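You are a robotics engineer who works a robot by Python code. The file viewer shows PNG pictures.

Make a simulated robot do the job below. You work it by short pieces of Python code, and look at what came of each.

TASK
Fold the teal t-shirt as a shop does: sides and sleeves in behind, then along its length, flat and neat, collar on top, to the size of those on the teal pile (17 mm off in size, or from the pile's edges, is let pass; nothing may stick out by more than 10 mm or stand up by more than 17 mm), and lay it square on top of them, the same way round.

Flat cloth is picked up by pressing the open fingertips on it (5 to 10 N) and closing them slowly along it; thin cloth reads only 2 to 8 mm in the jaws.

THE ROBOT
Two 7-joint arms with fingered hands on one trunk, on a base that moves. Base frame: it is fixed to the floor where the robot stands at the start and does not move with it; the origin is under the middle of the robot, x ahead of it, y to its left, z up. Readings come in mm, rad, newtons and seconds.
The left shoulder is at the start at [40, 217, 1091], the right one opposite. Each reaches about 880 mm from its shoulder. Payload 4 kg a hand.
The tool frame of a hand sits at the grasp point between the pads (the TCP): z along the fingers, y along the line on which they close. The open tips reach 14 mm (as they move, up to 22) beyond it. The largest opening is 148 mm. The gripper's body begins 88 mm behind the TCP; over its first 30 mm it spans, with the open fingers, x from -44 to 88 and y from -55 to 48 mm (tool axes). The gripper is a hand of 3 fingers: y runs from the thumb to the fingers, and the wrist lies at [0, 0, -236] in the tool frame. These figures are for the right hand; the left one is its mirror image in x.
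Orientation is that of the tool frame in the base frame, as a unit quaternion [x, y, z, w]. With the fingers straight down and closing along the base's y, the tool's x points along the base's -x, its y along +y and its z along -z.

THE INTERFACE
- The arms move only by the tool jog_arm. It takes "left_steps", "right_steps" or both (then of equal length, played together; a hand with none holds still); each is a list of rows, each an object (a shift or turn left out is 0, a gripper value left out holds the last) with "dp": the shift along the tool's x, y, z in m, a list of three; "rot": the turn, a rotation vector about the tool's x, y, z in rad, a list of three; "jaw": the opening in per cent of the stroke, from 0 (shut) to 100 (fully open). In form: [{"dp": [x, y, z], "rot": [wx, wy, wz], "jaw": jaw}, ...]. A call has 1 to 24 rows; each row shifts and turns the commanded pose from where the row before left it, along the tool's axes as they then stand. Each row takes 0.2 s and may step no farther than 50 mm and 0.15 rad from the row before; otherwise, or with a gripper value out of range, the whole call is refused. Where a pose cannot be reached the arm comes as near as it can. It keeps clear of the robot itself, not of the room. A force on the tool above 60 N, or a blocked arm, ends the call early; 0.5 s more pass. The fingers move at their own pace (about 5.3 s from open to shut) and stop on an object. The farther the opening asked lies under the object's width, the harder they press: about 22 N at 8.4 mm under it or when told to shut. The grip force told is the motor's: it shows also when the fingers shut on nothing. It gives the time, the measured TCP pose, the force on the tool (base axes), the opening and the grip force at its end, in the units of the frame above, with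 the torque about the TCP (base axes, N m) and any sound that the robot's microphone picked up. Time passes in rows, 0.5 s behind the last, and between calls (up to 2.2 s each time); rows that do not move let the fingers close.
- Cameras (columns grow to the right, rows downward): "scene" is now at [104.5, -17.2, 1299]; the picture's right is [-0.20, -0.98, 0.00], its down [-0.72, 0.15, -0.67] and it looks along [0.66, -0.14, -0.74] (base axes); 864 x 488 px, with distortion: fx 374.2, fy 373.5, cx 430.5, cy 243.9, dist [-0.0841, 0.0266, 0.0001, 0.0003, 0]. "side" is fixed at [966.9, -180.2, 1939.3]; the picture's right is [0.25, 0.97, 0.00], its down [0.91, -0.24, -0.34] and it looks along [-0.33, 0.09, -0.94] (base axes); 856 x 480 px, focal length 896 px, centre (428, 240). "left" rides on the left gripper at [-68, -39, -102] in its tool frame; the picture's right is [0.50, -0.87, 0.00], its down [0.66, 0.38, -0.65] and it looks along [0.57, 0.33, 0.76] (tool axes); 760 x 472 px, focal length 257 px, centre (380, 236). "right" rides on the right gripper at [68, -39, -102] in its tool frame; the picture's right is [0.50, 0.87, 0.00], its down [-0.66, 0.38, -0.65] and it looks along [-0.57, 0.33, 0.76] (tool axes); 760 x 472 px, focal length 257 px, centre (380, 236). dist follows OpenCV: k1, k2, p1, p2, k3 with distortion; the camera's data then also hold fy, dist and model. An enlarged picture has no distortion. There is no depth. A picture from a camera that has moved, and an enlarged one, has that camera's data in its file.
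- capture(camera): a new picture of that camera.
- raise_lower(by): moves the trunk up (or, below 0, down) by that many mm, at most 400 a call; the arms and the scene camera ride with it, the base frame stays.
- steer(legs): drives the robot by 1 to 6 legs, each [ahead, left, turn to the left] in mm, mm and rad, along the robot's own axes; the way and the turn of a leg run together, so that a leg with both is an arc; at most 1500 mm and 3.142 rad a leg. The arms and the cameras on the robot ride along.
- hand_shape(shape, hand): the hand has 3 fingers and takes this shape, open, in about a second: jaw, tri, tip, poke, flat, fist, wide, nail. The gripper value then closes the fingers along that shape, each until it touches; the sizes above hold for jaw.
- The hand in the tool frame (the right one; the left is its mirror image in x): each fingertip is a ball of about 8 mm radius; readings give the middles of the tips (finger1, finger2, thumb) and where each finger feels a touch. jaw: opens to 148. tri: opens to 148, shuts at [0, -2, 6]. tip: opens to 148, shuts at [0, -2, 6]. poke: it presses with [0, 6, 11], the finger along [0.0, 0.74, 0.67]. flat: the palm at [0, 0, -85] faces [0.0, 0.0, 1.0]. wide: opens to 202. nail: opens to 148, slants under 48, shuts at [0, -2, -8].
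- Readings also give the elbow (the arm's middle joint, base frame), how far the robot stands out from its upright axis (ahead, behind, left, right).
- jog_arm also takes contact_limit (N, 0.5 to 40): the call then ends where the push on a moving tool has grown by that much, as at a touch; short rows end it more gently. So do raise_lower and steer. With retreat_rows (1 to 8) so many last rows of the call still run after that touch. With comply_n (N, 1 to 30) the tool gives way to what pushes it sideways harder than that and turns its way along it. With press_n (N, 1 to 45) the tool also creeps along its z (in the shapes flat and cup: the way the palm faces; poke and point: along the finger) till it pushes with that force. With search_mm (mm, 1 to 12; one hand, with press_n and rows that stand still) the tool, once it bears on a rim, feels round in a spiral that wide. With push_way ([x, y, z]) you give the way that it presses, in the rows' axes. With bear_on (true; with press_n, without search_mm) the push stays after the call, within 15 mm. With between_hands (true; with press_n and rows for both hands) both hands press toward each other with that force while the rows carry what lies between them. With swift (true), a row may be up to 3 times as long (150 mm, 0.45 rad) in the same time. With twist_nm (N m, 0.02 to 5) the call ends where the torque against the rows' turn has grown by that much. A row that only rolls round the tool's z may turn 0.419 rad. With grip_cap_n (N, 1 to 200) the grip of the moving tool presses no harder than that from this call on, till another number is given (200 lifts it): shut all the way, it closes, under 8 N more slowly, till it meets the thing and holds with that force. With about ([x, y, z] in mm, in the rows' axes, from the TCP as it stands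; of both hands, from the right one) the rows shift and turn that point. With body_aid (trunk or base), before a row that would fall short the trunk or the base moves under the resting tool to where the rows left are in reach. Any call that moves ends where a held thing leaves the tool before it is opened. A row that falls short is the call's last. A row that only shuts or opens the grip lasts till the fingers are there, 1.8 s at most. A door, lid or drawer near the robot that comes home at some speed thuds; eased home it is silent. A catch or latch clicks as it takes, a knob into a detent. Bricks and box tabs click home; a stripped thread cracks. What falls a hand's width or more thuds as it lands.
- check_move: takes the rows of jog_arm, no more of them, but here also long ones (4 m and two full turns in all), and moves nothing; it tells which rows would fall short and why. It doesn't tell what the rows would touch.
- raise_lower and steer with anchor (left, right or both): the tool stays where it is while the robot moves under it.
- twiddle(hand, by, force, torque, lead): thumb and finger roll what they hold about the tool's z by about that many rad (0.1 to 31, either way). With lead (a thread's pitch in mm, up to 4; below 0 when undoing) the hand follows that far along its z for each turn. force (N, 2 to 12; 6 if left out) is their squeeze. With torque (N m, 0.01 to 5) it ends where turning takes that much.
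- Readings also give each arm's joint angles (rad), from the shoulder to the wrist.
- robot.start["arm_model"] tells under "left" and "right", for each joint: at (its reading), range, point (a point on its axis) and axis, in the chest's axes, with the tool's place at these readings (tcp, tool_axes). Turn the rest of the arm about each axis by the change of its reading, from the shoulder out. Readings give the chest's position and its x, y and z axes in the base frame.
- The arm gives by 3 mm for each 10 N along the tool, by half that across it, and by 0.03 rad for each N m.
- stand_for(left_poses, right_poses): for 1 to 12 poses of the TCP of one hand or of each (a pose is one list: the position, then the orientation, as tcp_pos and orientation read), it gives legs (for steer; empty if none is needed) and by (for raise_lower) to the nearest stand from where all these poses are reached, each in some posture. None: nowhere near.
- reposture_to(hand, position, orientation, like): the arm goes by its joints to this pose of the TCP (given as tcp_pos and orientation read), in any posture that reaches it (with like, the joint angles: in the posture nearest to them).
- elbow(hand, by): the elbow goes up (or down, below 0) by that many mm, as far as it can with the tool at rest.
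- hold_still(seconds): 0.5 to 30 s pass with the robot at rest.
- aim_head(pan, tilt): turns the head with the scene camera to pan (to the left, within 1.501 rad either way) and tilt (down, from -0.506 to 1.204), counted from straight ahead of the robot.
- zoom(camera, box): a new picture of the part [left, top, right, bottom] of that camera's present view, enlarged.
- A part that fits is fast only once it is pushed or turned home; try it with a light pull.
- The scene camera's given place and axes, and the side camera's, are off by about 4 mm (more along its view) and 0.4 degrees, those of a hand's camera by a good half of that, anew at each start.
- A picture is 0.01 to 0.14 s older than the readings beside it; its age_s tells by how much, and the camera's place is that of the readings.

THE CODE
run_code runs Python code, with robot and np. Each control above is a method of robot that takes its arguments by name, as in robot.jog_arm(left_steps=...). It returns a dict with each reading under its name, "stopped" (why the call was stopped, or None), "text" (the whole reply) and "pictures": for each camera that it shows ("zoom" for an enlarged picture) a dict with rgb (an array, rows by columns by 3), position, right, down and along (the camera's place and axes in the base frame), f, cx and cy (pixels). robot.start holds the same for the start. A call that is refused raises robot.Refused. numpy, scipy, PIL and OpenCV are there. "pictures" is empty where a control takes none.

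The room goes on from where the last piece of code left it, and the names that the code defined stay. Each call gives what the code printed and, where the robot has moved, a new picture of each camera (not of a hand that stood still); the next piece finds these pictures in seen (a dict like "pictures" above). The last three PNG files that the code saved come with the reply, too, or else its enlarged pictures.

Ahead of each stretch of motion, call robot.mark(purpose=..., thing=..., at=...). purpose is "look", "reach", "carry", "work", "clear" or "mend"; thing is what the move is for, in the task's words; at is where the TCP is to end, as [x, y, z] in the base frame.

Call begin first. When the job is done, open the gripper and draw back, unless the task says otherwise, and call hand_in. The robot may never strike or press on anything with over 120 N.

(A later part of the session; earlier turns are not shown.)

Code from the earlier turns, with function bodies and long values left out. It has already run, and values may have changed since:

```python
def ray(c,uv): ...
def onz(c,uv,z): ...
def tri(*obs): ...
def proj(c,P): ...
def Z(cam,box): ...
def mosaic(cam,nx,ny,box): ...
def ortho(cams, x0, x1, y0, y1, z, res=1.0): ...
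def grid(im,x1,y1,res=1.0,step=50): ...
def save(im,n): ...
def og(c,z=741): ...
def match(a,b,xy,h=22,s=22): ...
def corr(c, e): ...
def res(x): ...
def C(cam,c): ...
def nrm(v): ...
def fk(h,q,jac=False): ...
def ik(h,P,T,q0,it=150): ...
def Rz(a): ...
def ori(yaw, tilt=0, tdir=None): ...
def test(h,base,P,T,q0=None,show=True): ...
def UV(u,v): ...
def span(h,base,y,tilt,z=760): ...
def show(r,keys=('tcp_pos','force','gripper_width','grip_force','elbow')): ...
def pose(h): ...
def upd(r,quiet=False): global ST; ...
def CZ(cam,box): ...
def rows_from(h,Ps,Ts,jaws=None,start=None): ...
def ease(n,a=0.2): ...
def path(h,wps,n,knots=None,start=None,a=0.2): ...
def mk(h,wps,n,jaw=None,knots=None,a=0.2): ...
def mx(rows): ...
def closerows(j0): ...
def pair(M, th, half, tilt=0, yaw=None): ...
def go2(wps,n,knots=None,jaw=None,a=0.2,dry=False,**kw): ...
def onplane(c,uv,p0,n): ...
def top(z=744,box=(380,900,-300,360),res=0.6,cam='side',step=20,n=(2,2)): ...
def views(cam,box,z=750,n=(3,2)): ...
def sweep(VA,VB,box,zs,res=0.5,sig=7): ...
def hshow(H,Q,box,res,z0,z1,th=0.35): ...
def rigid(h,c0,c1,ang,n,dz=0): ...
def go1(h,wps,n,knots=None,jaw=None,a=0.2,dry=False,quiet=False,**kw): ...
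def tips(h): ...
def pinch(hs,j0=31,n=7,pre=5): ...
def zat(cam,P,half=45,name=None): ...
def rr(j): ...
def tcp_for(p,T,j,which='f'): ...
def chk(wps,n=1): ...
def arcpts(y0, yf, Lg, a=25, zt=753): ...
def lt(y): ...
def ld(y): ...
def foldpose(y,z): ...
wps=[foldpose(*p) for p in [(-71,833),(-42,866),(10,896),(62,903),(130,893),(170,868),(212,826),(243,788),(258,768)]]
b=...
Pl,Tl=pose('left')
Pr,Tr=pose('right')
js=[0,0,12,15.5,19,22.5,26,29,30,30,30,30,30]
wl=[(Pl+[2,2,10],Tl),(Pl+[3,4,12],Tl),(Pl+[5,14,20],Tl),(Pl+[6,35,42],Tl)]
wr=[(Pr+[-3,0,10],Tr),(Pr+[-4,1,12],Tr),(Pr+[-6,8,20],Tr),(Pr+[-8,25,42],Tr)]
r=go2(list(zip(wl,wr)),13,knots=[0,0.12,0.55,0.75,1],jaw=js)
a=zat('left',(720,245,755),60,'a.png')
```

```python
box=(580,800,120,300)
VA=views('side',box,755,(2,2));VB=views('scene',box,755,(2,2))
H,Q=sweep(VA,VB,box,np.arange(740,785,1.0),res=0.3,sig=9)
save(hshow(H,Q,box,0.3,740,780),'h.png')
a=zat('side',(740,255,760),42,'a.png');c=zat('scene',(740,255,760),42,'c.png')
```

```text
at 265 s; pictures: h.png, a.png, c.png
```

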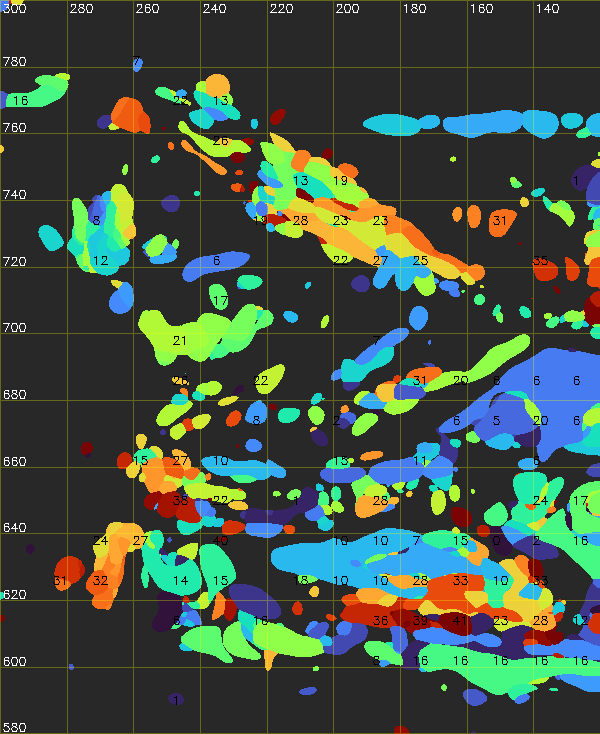

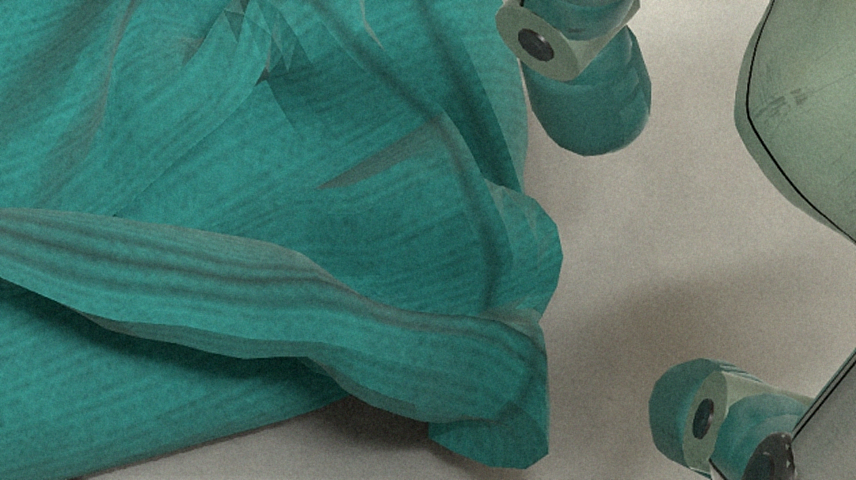

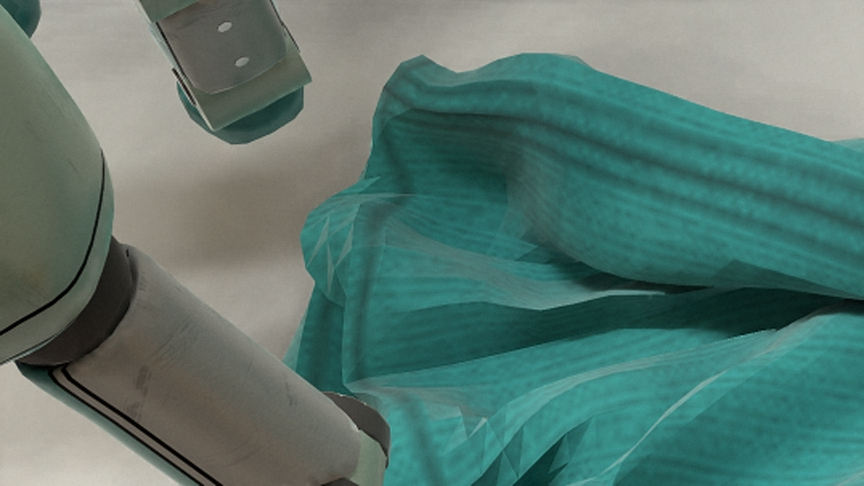

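```python
robot.mark(purpose='mend',thing='teal t-shirt (far side seam at the hem)',at=[753,246,767])
T3=ori(-30,3,-120)
Pr,Tr=pose('right');Trr=ori(-90,8,10)
r=go2([(((754,250,800),T3),((592,284,812),Trr)),(((753,246,767),T3),((585,280,812),Trr))],9,jaw=27)
a=zat('left',(753,246,762),45,'a.png')
r=upd(robot.jog_arm(left_steps=closerows(27)+[{'dp':[0,0,0],'jaw':0.0}]))
print(tips('left'))
b=zat('left',(753,246,762),45,'b.png');c=zat('scene',(740,245,760),50,'c.png')
```

```text
t 267.4 stopped None
  left tcp_pos=[753.1, 246.0, 766.3] force=[-0.3, 0.4, 0.8] gripper_width=37.8 grip_force=0.0 elbow=[525.0, 402.0, 1060.0] q [1.5, 0.31, -1.74, 1.07, -1.98, 1.63, -0.35]
  right tcp_pos=[585.0, 280.0, 811.9] force=[0.6, 0.9, -0.8] gripper_width=38.1 grip_force=0.1 elbow=[548.0, -6.0, 1039.0] q [1.42, -0.22, -1.52, 1.39, -2.52, 1.97, 2.6]
  base [153.6, 70.0, 0.082] chest [160.6, 71.9, 1090.7] out [720.0, 280.0, 380.0, 280.0]
t 269.7 stopped None
  left tcp_pos=[753.0, 246.2, 766.3] force=[0.1, 0.1, 0.6] gripper_width=16.1 grip_force=22.0 elbow=[525.0, 402.0, 1060.0] q [1.5, 0.31, -1.74, 1.07, -1.98, 1.63, -0.35]
  right tcp_pos=[584.9, 280.2, 812.0] force=[0.9, 1.1, -0.6] gripper_width=38.1 grip_force=0.0 elbow=[548.0, -6.0, 1039.0] q [1.42, -0.22, -1.52, 1.39, -2.52, 1.97, 2.6]
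  base [153.6, 70.0, 0.082] chest [160.6, 71.9, 1090.7] out [720.0, 280.0, 380.0, 280.0]
[[753.4, 254.3, 763.8], [745.9, 242.5, 764.8], [761.6, 241.9, 762.9]]
at 270 s; pictures: scene, right, left, side, a.png, b.png, c.png
```

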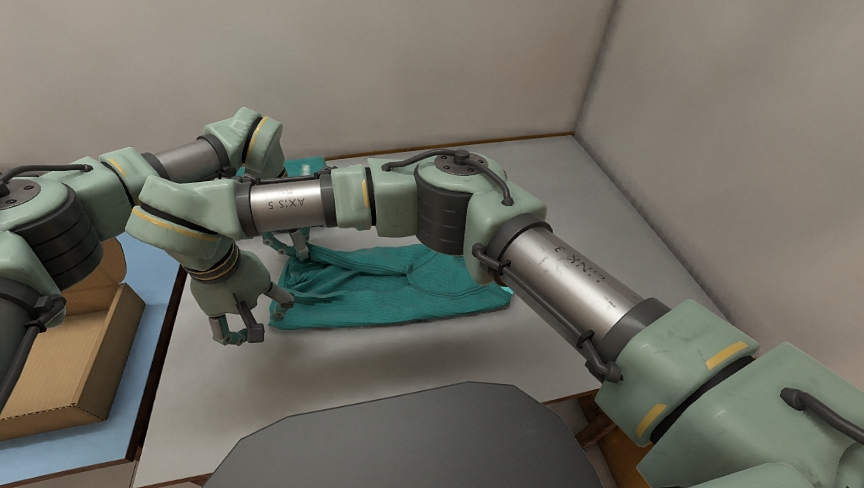

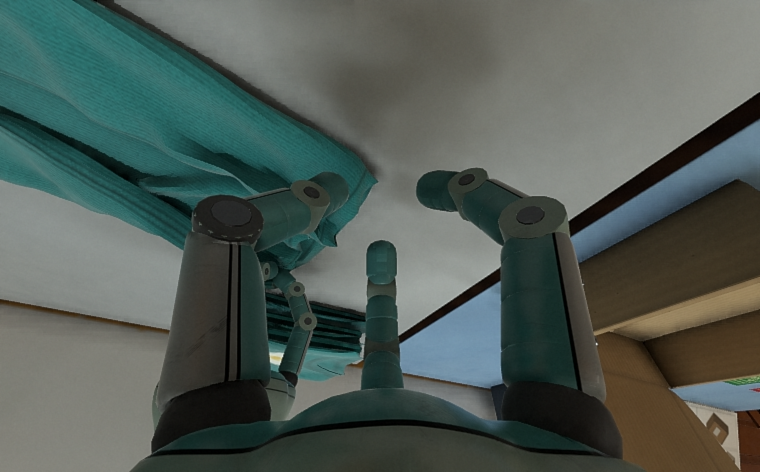

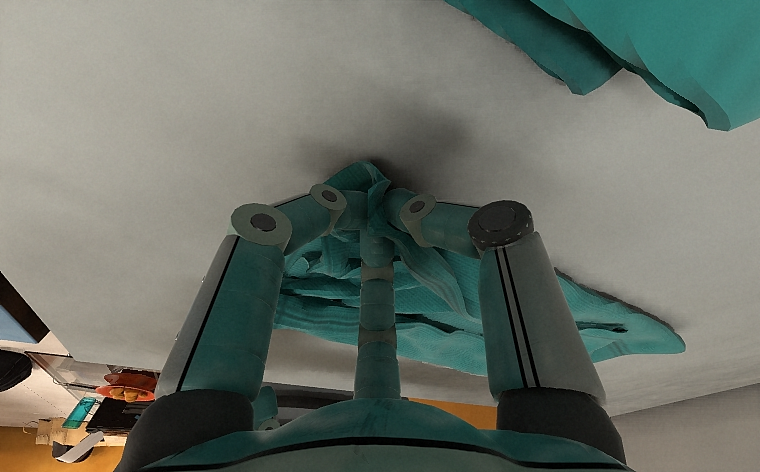

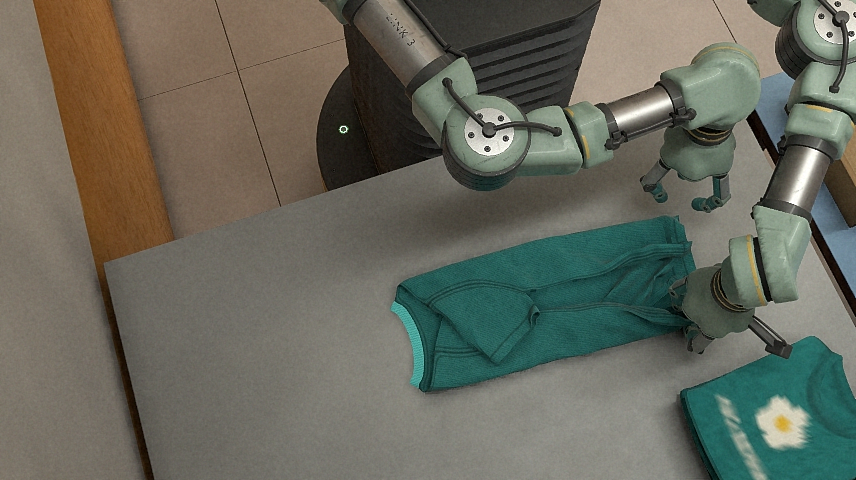

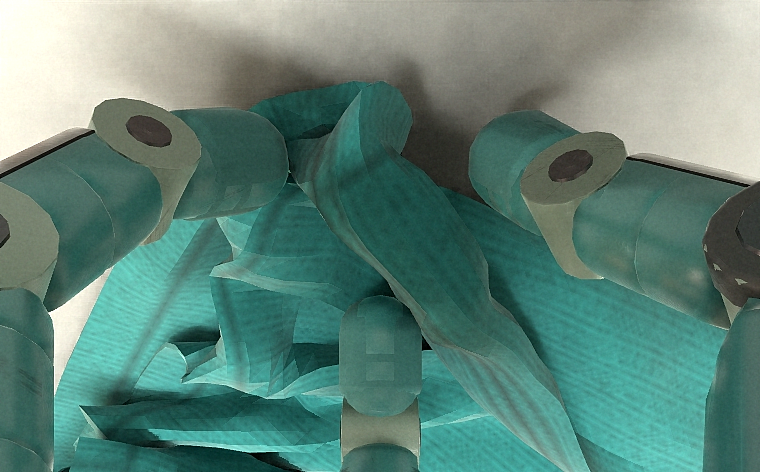

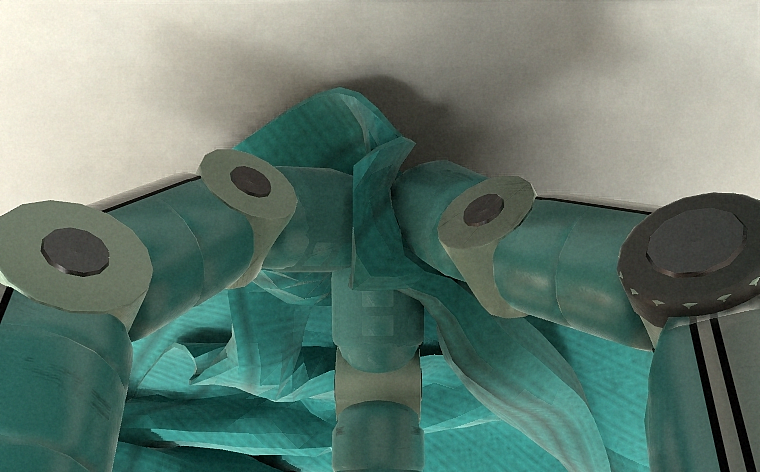

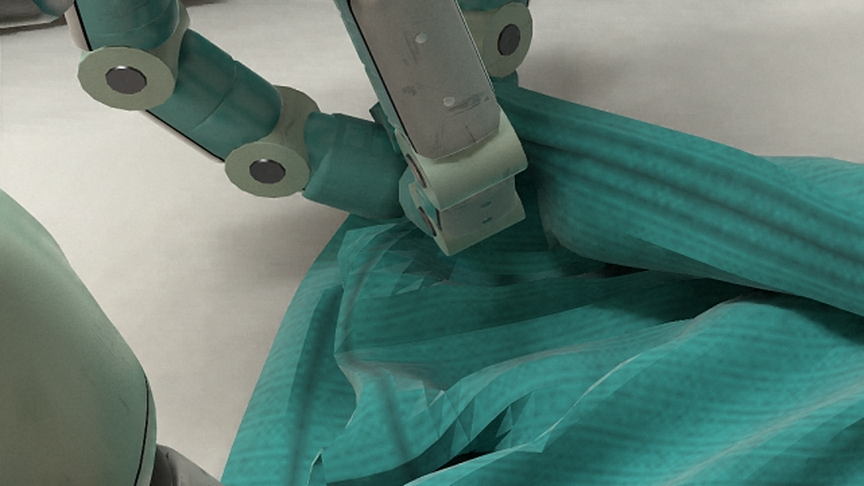

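```python
robot.mark(purpose='mend',thing='teal t-shirt (far flap at the hem)',at=[794,240,808])
r=go1('left',[((768,245,792),T3),((794,240,808),ori(-30,5,-30))],9)
a=zat('side',(720,220,765),85,'a.png');c=zat('scene',(720,220,770),75,'c.png');b=zat('right',(720,240,765),75,'b.png')
```

```text
t 271.9 stopped None
  left tcp_pos=[794.1, 238.8, 808.4] force=[-0.3, -0.1, 0.6] gripper_width=16.1 grip_force=22.3 elbow=[531.0, 386.0, 1083.0] q [1.56, 0.27, -1.72, 0.99, -1.99, 1.6, -0.37]
  right tcp_pos=[585.0, 280.1, 812.0] force=[0.8, 0.8, -0.8] gripper_width=38.1 grip_force=0.0 elbow=[548.0, -6.0, 1039.0] q [1.42, -0.22, -1.52, 1.39, -2.52, 1.97, 2.6]
  base [153.6, 70.0, 0.082] chest [160.7, 71.8, 1090.7] out [740.0, 280.0, 360.0, 280.0]
at 273 s; pictures: scene, left, side, a.png, c.png, b.png
```

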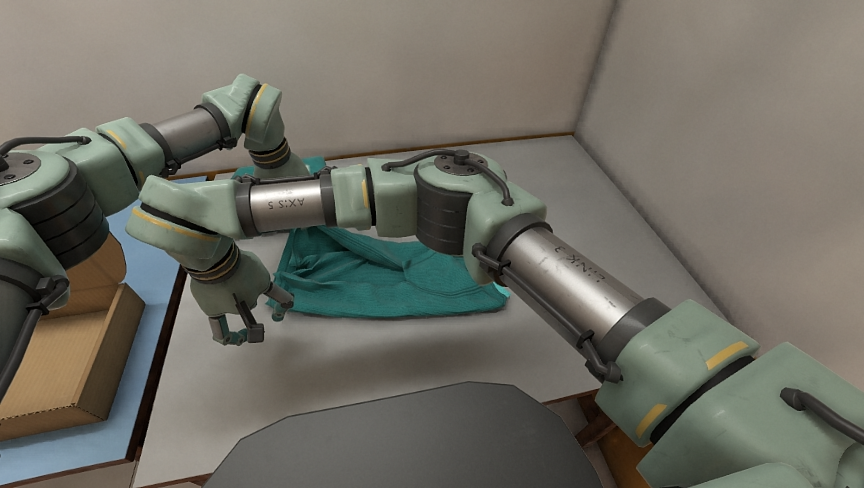

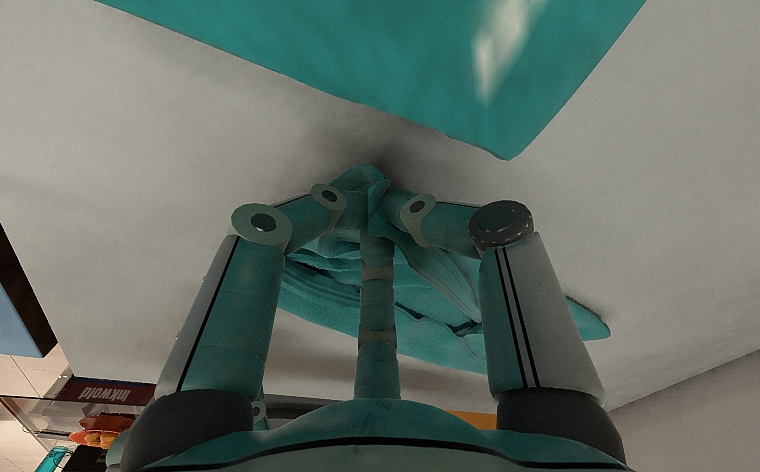

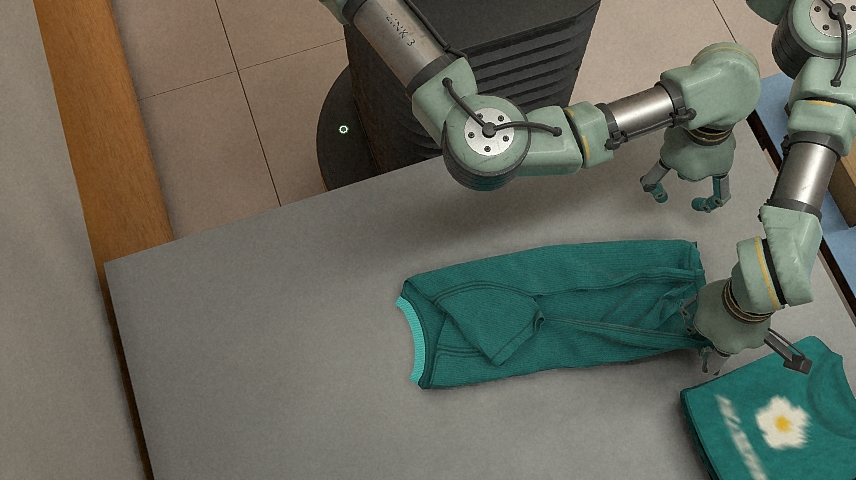

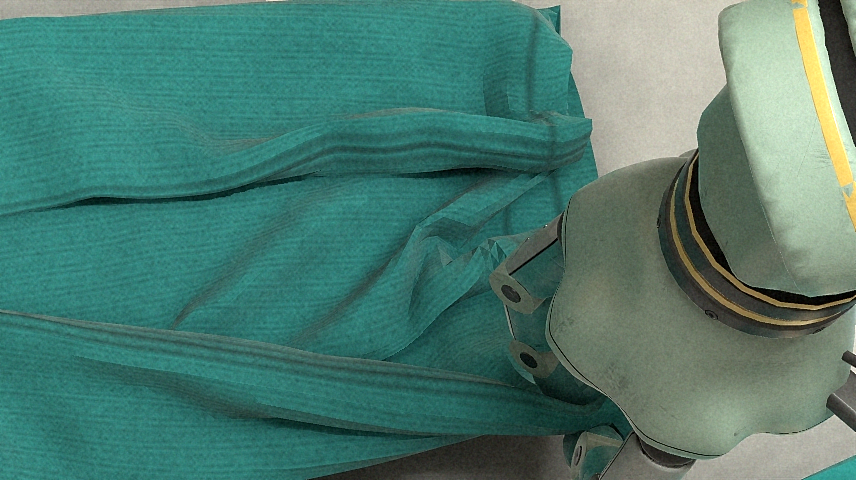

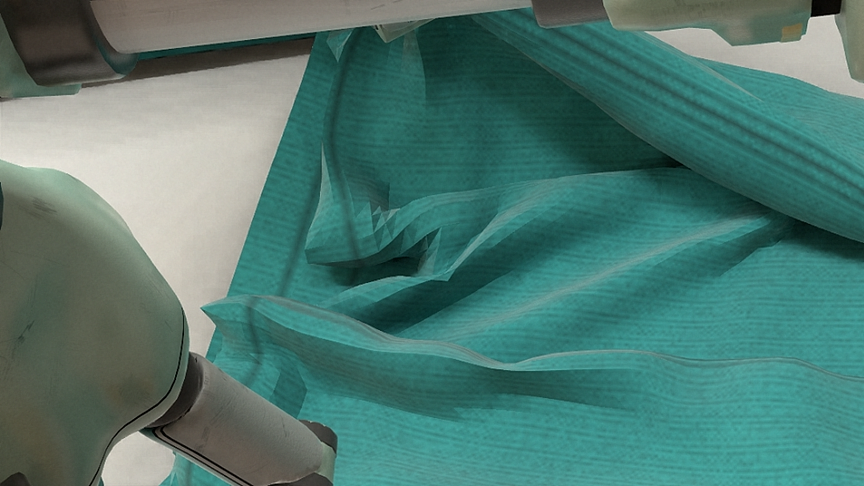

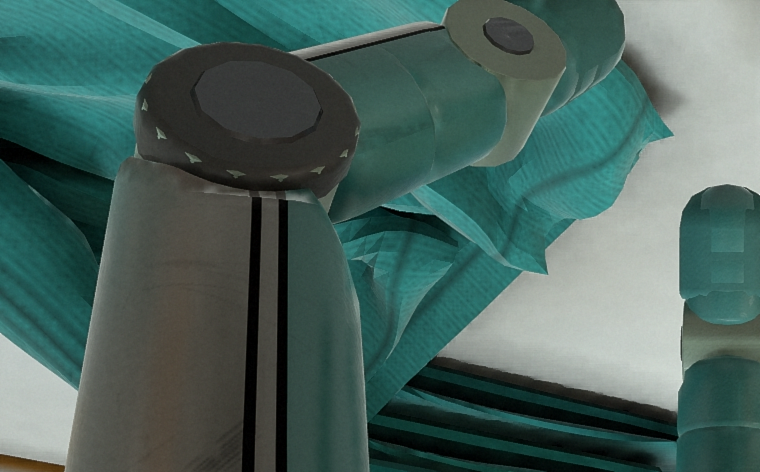

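```python
save(top(z=748,box=(560,840,-180,320),res=0.5,cam='side',n=(3,2)),'t1.png')
a=zat('left',(780,240,785),50,'a.png')
```

```text
at 273 s; pictures: t1.png, a.png
```

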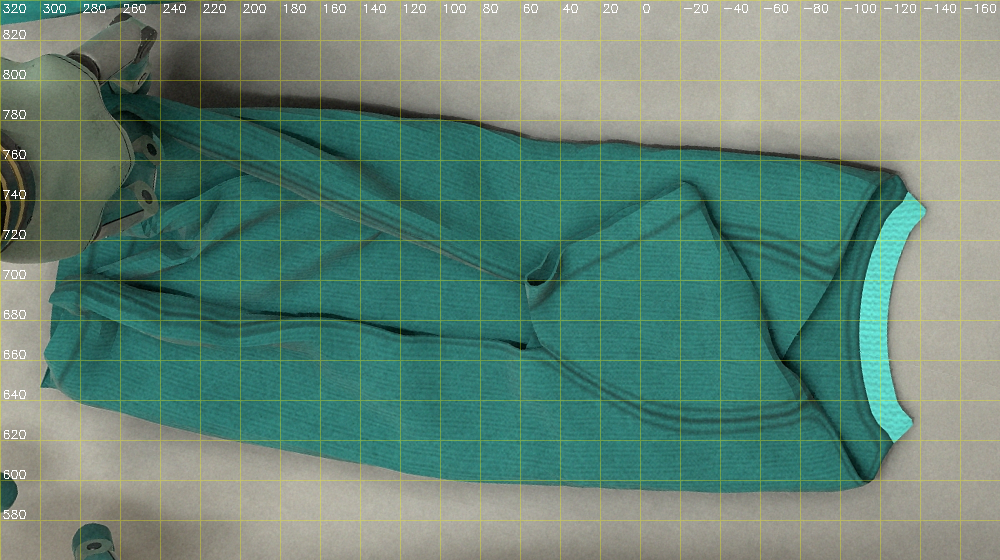

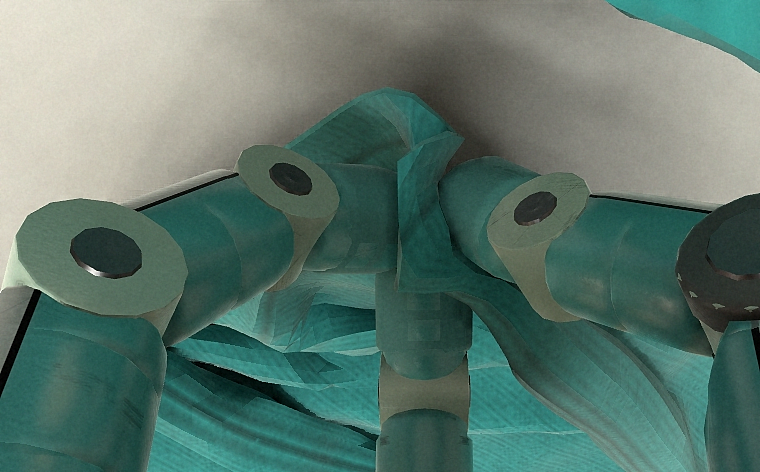

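```python
robot.mark(purpose='mend',thing='teal t-shirt (far flap at the hem)',at=[745,254,769])
T6=ori(-66,0)
r=go1('left',[((786,243,789),ori(-50,2,-30)),((773,247,771),T6)],8)
L=[{'dp':[0,0,0],'jaw':j} for j in [12,15.5,19,22.5,24,24]]
r=upd(robot.jog_arm(left_steps=L))
a=zat('left',(770,245,762),50,'a.png')
r=go1('left',[((768,249,769),T6),((742,254,768),T6)],6)
print(tips('left'))
b=zat('left',(755,245,760),50,'b.png');save(top(z=748,box=(580,840,100,320),res=0.3,cam='side',n=(2,2)),'t1.png')
```

```text
t 274.7 stopped None
  left tcp_pos=[772.6, 247.4, 770.4] force=[0.1, 0.5, 0.6] gripper_width=15.8 grip_force=21.6 elbow=[531.0, 381.0, 1071.0] q [1.53, 0.25, -1.82, 0.98, -1.93, 1.6, -0.99]
  right tcp_pos=[584.9, 280.2, 812.0] force=[0.7, 1.3, -0.6] gripper_width=38.1 grip_force=0.2 elbow=[548.0, -6.0, 1039.0] q [1.42, -0.22, -1.52, 1.39, -2.52, 1.97, 2.6]
  base [153.6, 70.0, 0.082] chest [160.6, 71.9, 1090.7] out [740.0, 280.0, 360.0, 280.0]
t 276.9 stopped None
  left tcp_pos=[773.0, 247.4, 770.8] force=[-0.3, 0.5, 0.5] gripper_width=33.8 grip_force=0.1 elbow=[532.0, 381.0, 1071.0] q [1.53, 0.25, -1.82, 0.97, -1.93, 1.6, -0.99]
  right tcp_pos=[584.9, 280.2, 812.0] force=[0.7, 1.1, -0.7] gripper_width=38.1 grip_force=0.0 elbow=[548.0, -6.0, 1039.0] q [1.42, -0.22, -1.52, 1.39, -2.52, 1.97, 2.6]
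  base [153.6, 70.0, 0.082] chest [160.6, 71.8, 1090.7] out [740.0, 280.0, 360.0, 280.0]
t 278.7 stopped None
  left tcp_pos=[741.6, 254.3, 768.6] force=[0.4, 0.3, 0.8] gripper_width=33.8 grip_force=0.0 elbow=[521.0, 416.0, 1075.0] q [1.54, 0.35, -1.82, 1.2, -1.97, 1.57, -0.86]
  right tcp_pos=[585.0, 280.1, 812.0] force=[0.9, 1.2, -0.8] gripper_width=38.1 grip_force=0.2 elbow=[548.0, -6.0, 1039.0] q [1.42, -0.22, -1.52, 1.39, -2.52, 1.97, 2.6]
  base [153.6, 70.0, 0.082] chest [160.6, 71.9, 1090.7] out [710.0, 280.0, 390.0, 280.0]
[[756.5, 274.8, 763.0], [716.4, 257.5, 762.9], [751.9, 232.2, 761.9]]
at 279 s; pictures: scene, left, side, a.png, b.png, t1.png
```

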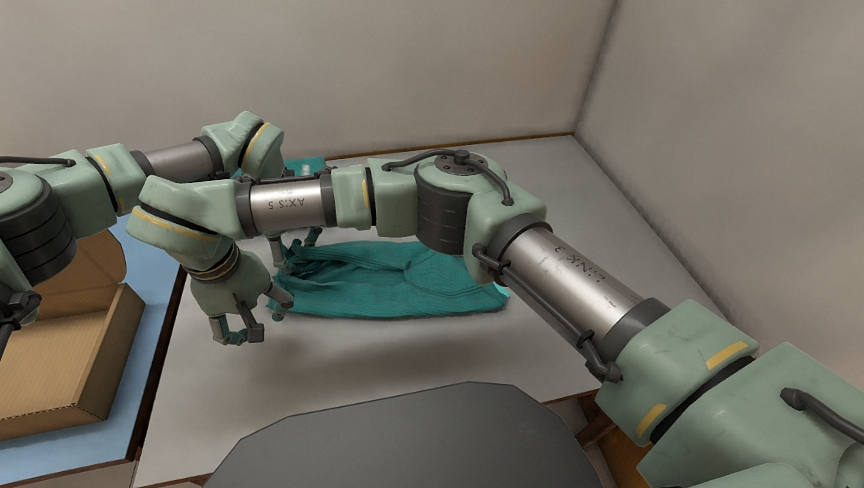

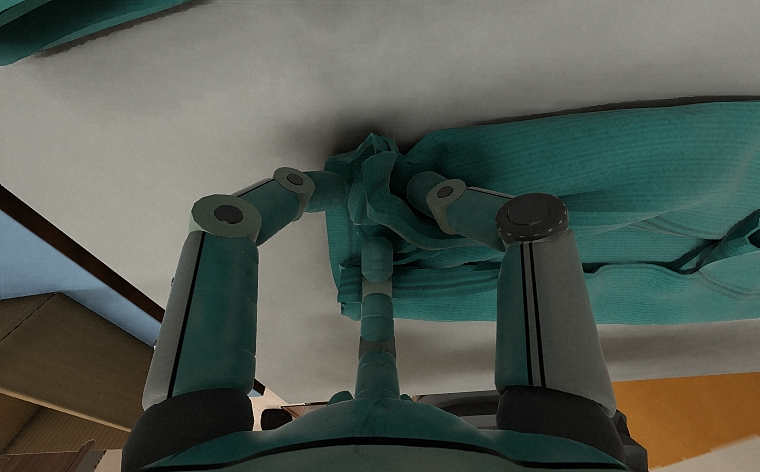

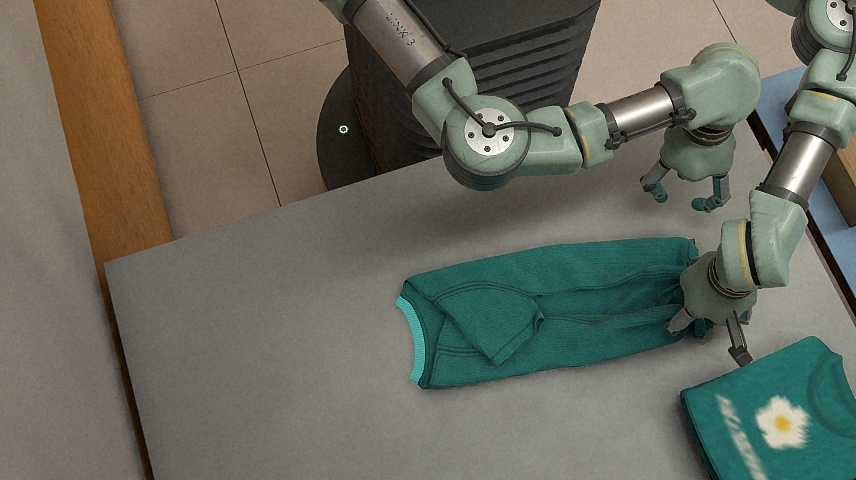

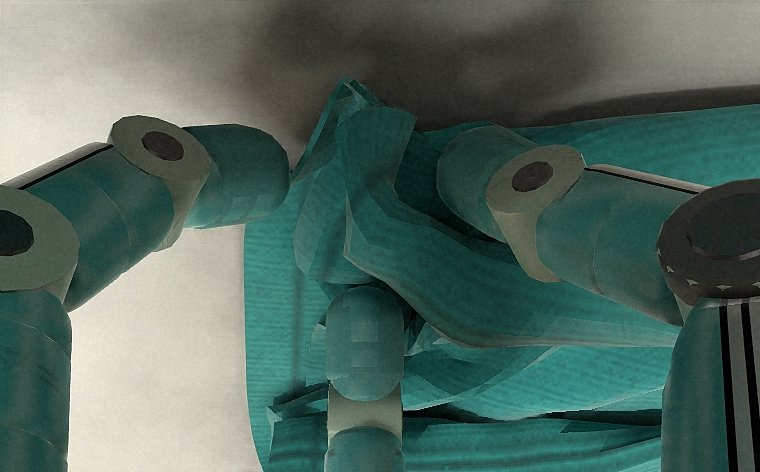

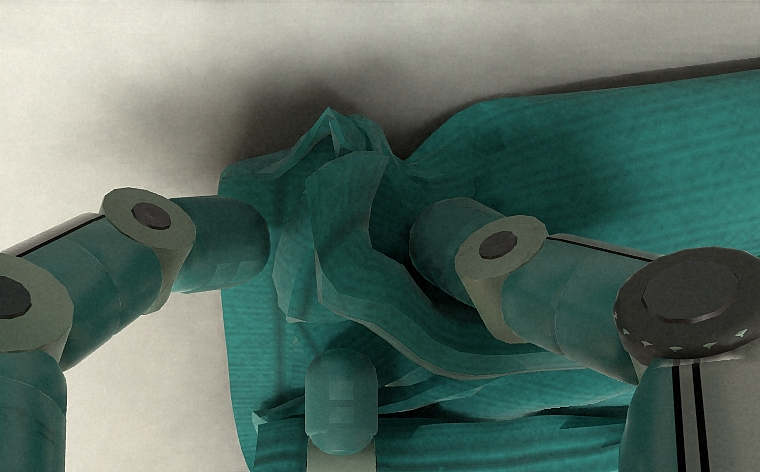

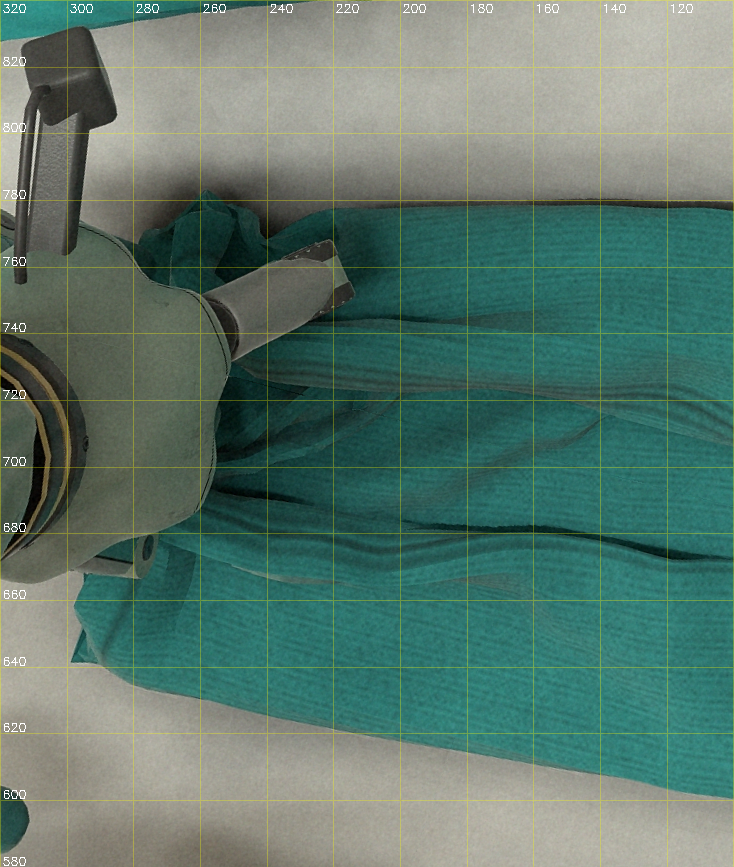

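```python
robot.mark(purpose='mend',thing='teal t-shirt (far flap at the hem)',at=[738,285,803])
r=go1('left',[((738,258,785),T6),((738,285,803),ori(-60,0))],6)
b=zat('left',(755,250,760),40,'b.png');a=zat('side',(745,255,760),45,'a.png');c=zat('scene',(730,255,760),50,'c.png')
```

```text
t 280.3 stopped None
  left tcp_pos=[737.4, 284.8, 802.8] force=[0.0, -0.2, 0.3] gripper_width=33.8 grip_force=0.0 elbow=[509.0, 445.0, 1097.0] q [1.61, 0.44, -1.81, 1.27, -1.96, 1.62, -0.8]
  right tcp_pos=[584.9, 280.2, 812.0] force=[0.5, 1.1, -0.8] gripper_width=38.1 grip_force=0.0 elbow=[549.0, -6.0, 1039.0] q [1.42, -0.22, -1.52, 1.39, -2.52, 1.97, 2.6]
  base [153.6, 70.0, 0.082] chest [160.5, 72.2, 1090.7] out [710.0, 280.0, 420.0, 280.0]
at 280 s; pictures: scene, left, side, b.png, a.png, c.png
```

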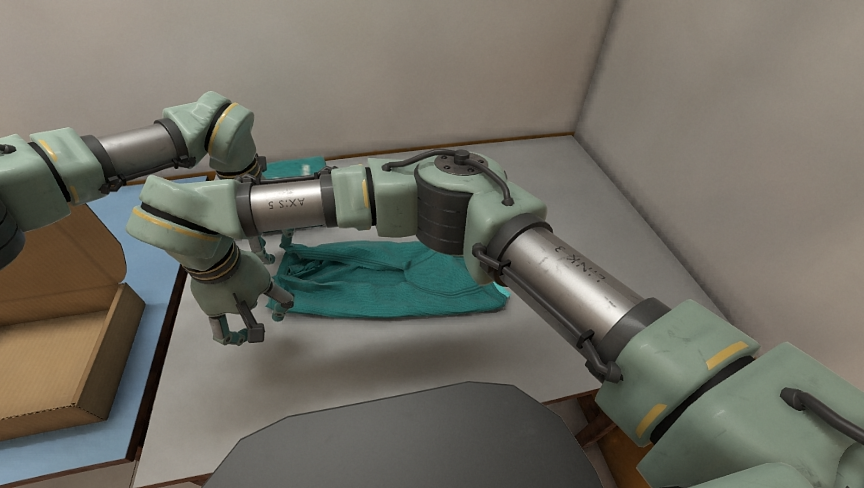

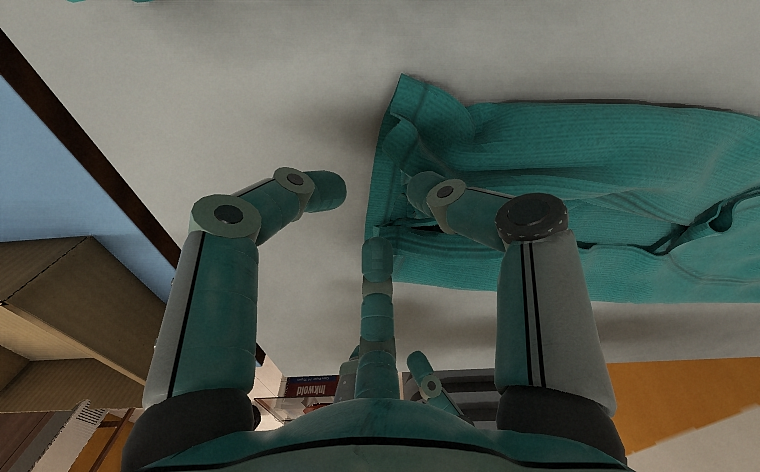

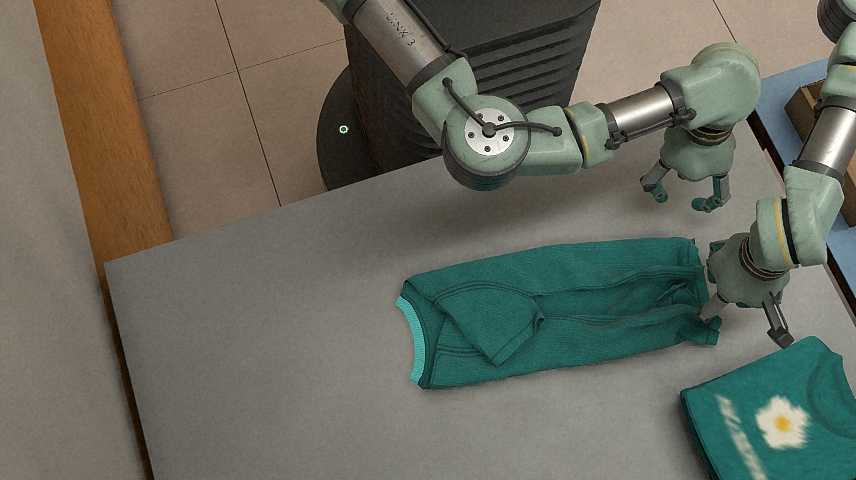

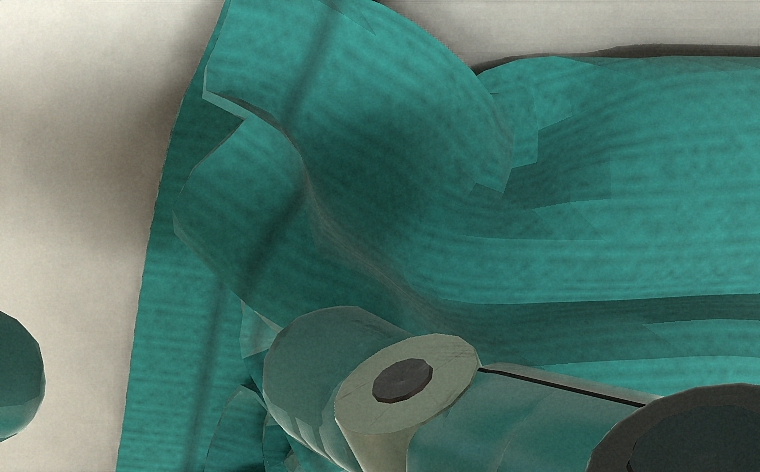

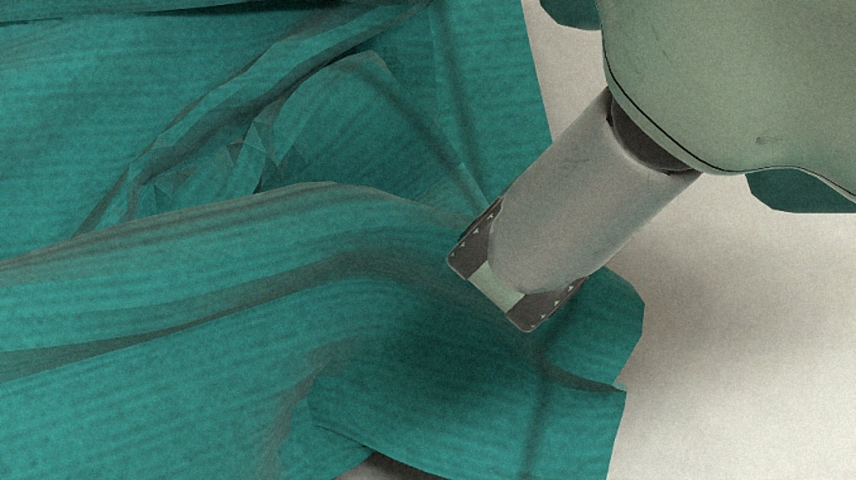

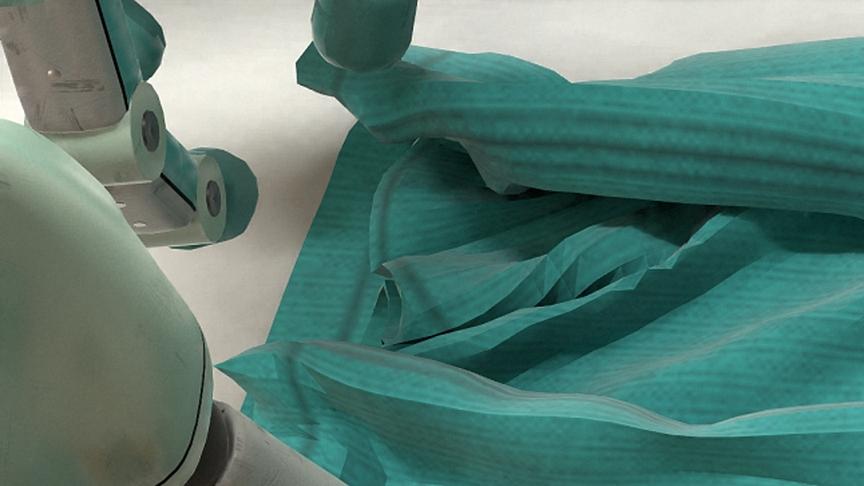

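```python
save(top(z=750,box=(560,840,-180,320),res=0.5,cam='side',n=(3,2)),'t1.png')
lc=C('left',robot.capture(camera='left')['pictures']['left'])
save(grid(np.clip(ortho([lc],700,840,180,320,752,0.25).astype(float)*1.8,0,255).astype(np.uint8),840,320,0.25,20),'t2.png')
```

```text
at 280 s; pictures: t1.png, t2.png
```

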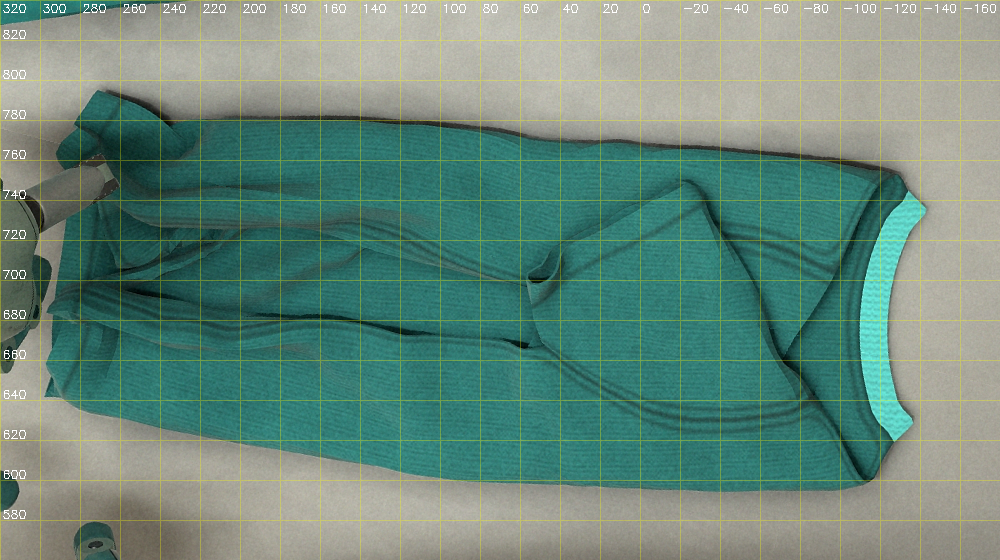

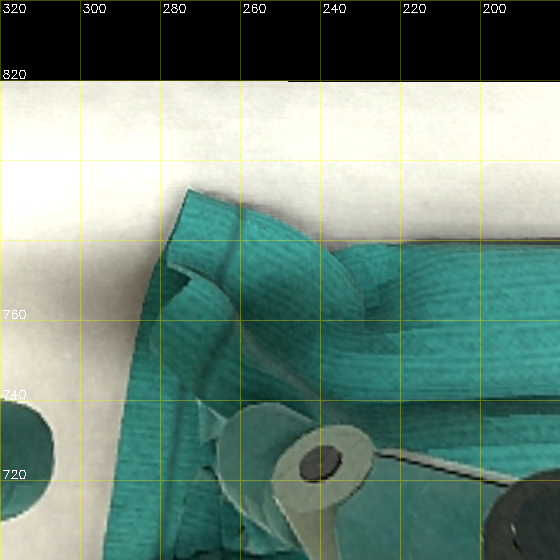

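```python
robot.mark(purpose='reach',thing='teal t-shirt (hem corners)',at=[659,283,762])
TL=ori(-55,7,-110);TR=ori(-100,5,5)
wps=[(((772,263,796),TL),((648,283,797),TR)),(((775,260,762),TL),((659,283,762),TR))]
r=go2(wps,11,jaw=21)
if r:
    print(tips('left'),tips('right'))
    b=zat('right',(659,280,748),45,'b.png');a=zat('left',(775,260,748),45,'a.png')
```

```text
t 283.0 stopped None
  left tcp_pos=[776.2, 260.3, 761.7] force=[0.4, 0.3, 1.2] gripper_width=29.4 grip_force=0.1 elbow=[528.0, 389.1, 1057.0] q [1.49, 0.28, -1.76, 0.86, -1.85, 1.6, -0.96]
  right tcp_pos=[659.0, 282.5, 762.4] force=[0.3, 0.8, -1.1] gripper_width=31.3 grip_force=0.0 elbow=[532.0, 19.0, 1015.0] q [1.34, -0.3, -1.5, 0.93, -2.49, 1.83, 2.48]
  base [153.6, 70.0, 0.082] chest [160.7, 72.0, 1090.7] out [750.0, 280.0, 360.0, 280.0]
[[785.2, 281.5, 752.5], [752.4, 258.4, 756.7], [789.6, 241.2, 757.9]] [[642.1, 298.0, 755.5], [681.0, 290.7, 758.9], [655.2, 258.7, 756.5]]
at 283 s; pictures: scene, right, left, side, b.png, a.png
```

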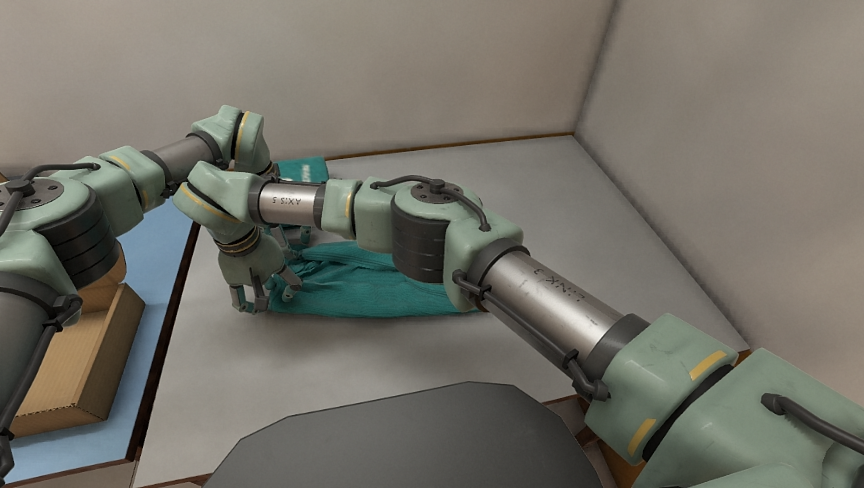

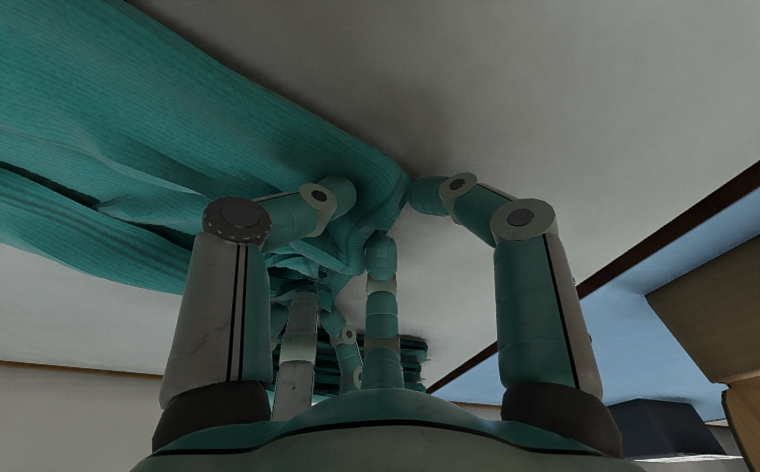

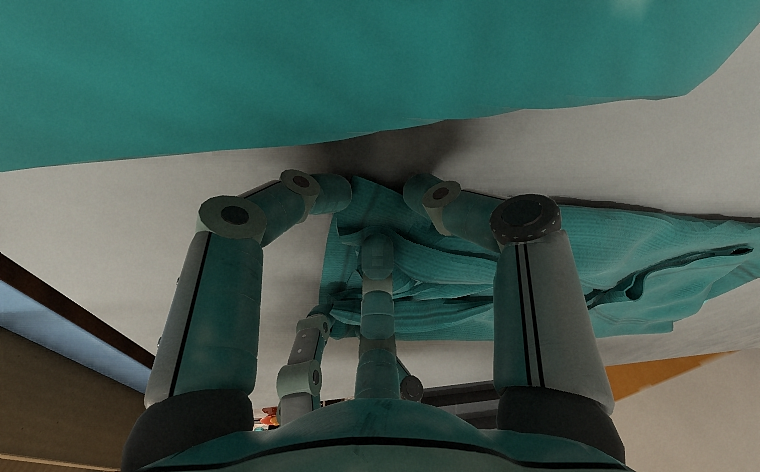

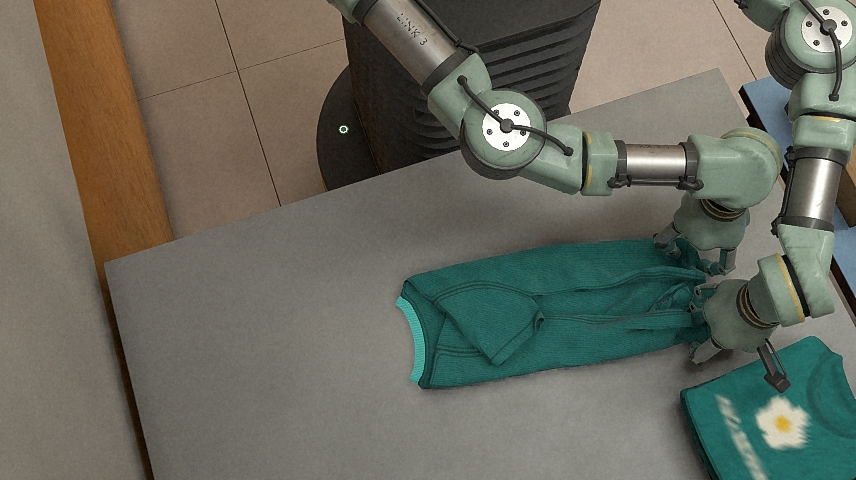

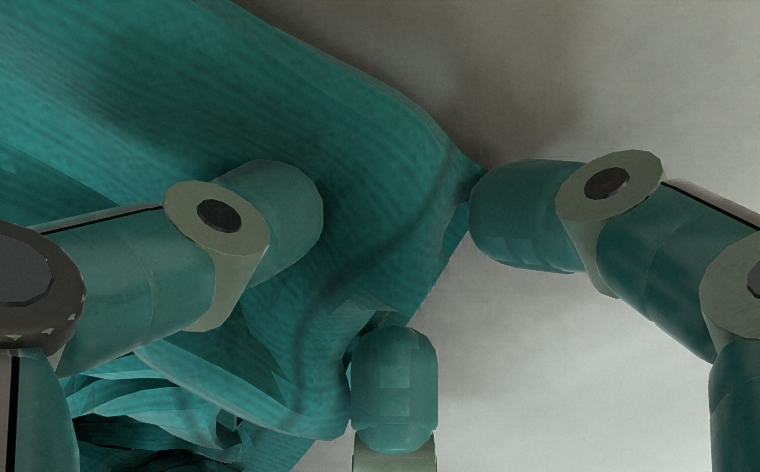

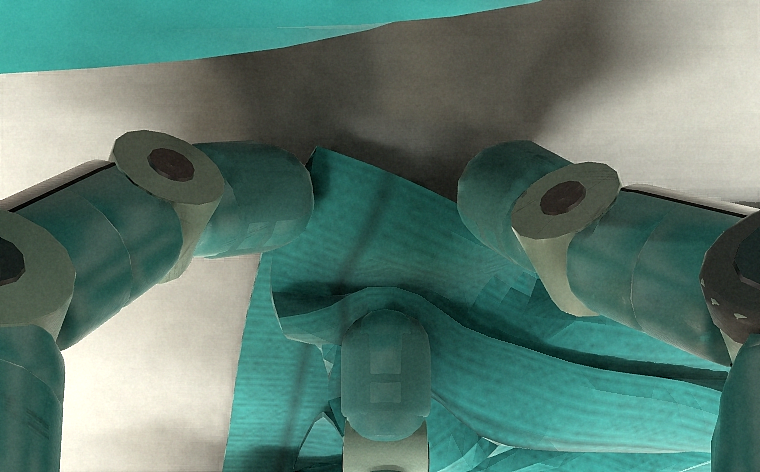

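```python
robot.mark(purpose='reach',thing='teal t-shirt (hem corners)',at=[659,281,755])
TL=ori(-55,7,-125)
L=mk('left',[((775,259,759.5),TL)],2);R=mk('right',[((659,281,759.5),TR)],2)
st=[{'dp':[0,0,0]}]*4
js=[18,15,12,9,0,0,0,0]
dl=(TL.T@np.array([-8,0,0])/1000/4)
crL=[{'dp':(dl if i<4 else np.zeros(3)).tolist(),'jaw':float(j)} for i,j in enumerate(js)]
crR=[{'dp':[0,0,0],'jaw':float(j)} for j in js]
t=robot.check_move(left_steps=L+st+crL,right_steps=R+st+crR)['text'];print(t)
if t.startswith('every'):
    r=upd(robot.jog_arm(left_steps=L+st+crL,right_steps=R+st+crR,press_n=6))
    print(tips('left'),tips('right'))
    b=zat('right',pose('right')[0],45,'b.png');a=zat('left',pose('left')[0],45,'a.png')
```

```text
every row is in reach
left fingertips at the last pose, as now bent (base frame): [[775.0, 280.0, 751.0], [743.0, 257.0, 755.0], [779.0, 240.0, 755.0]]
right fingertips at the last pose, as now bent (base frame): [[642.0, 296.0, 752.0], [682.0, 289.0, 755.0], [656.0, 257.0, 753.0]]
t 286.5 stopped None
  left tcp_pos=[766.6, 258.5, 754.5] force=[1.7, 0.6, 5.7] gripper_width=15.8 grip_force=21.7 elbow=[528.0, 389.0, 1053.0] q [1.48, 0.28, -1.77, 0.87, -1.85, 1.61, -0.95]
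  right tcp_pos=[659.7, 281.0, 754.2] force=[-0.8, -0.9, 5.7] gripper_width=21.4 grip_force=21.7 elbow=[531.0, 20.0, 1010.0] q [1.32, -0.3, -1.51, 0.92, -2.49, 1.81, 2.48]
  base [153.6, 70.0, 0.082] chest [159.6, 71.3, 1090.8] out [740.0, 280.0, 360.0, 280.0]
[[769.9, 267.5, 751.2], [757.7, 256.7, 753.6], [772.2, 249.3, 751.9]] [[652.0, 286.5, 752.8], [668.4, 283.5, 754.3], [657.2, 269.0, 751.0]]
at 287 s; pictures: scene, right, left, side, b.png, a.png
```

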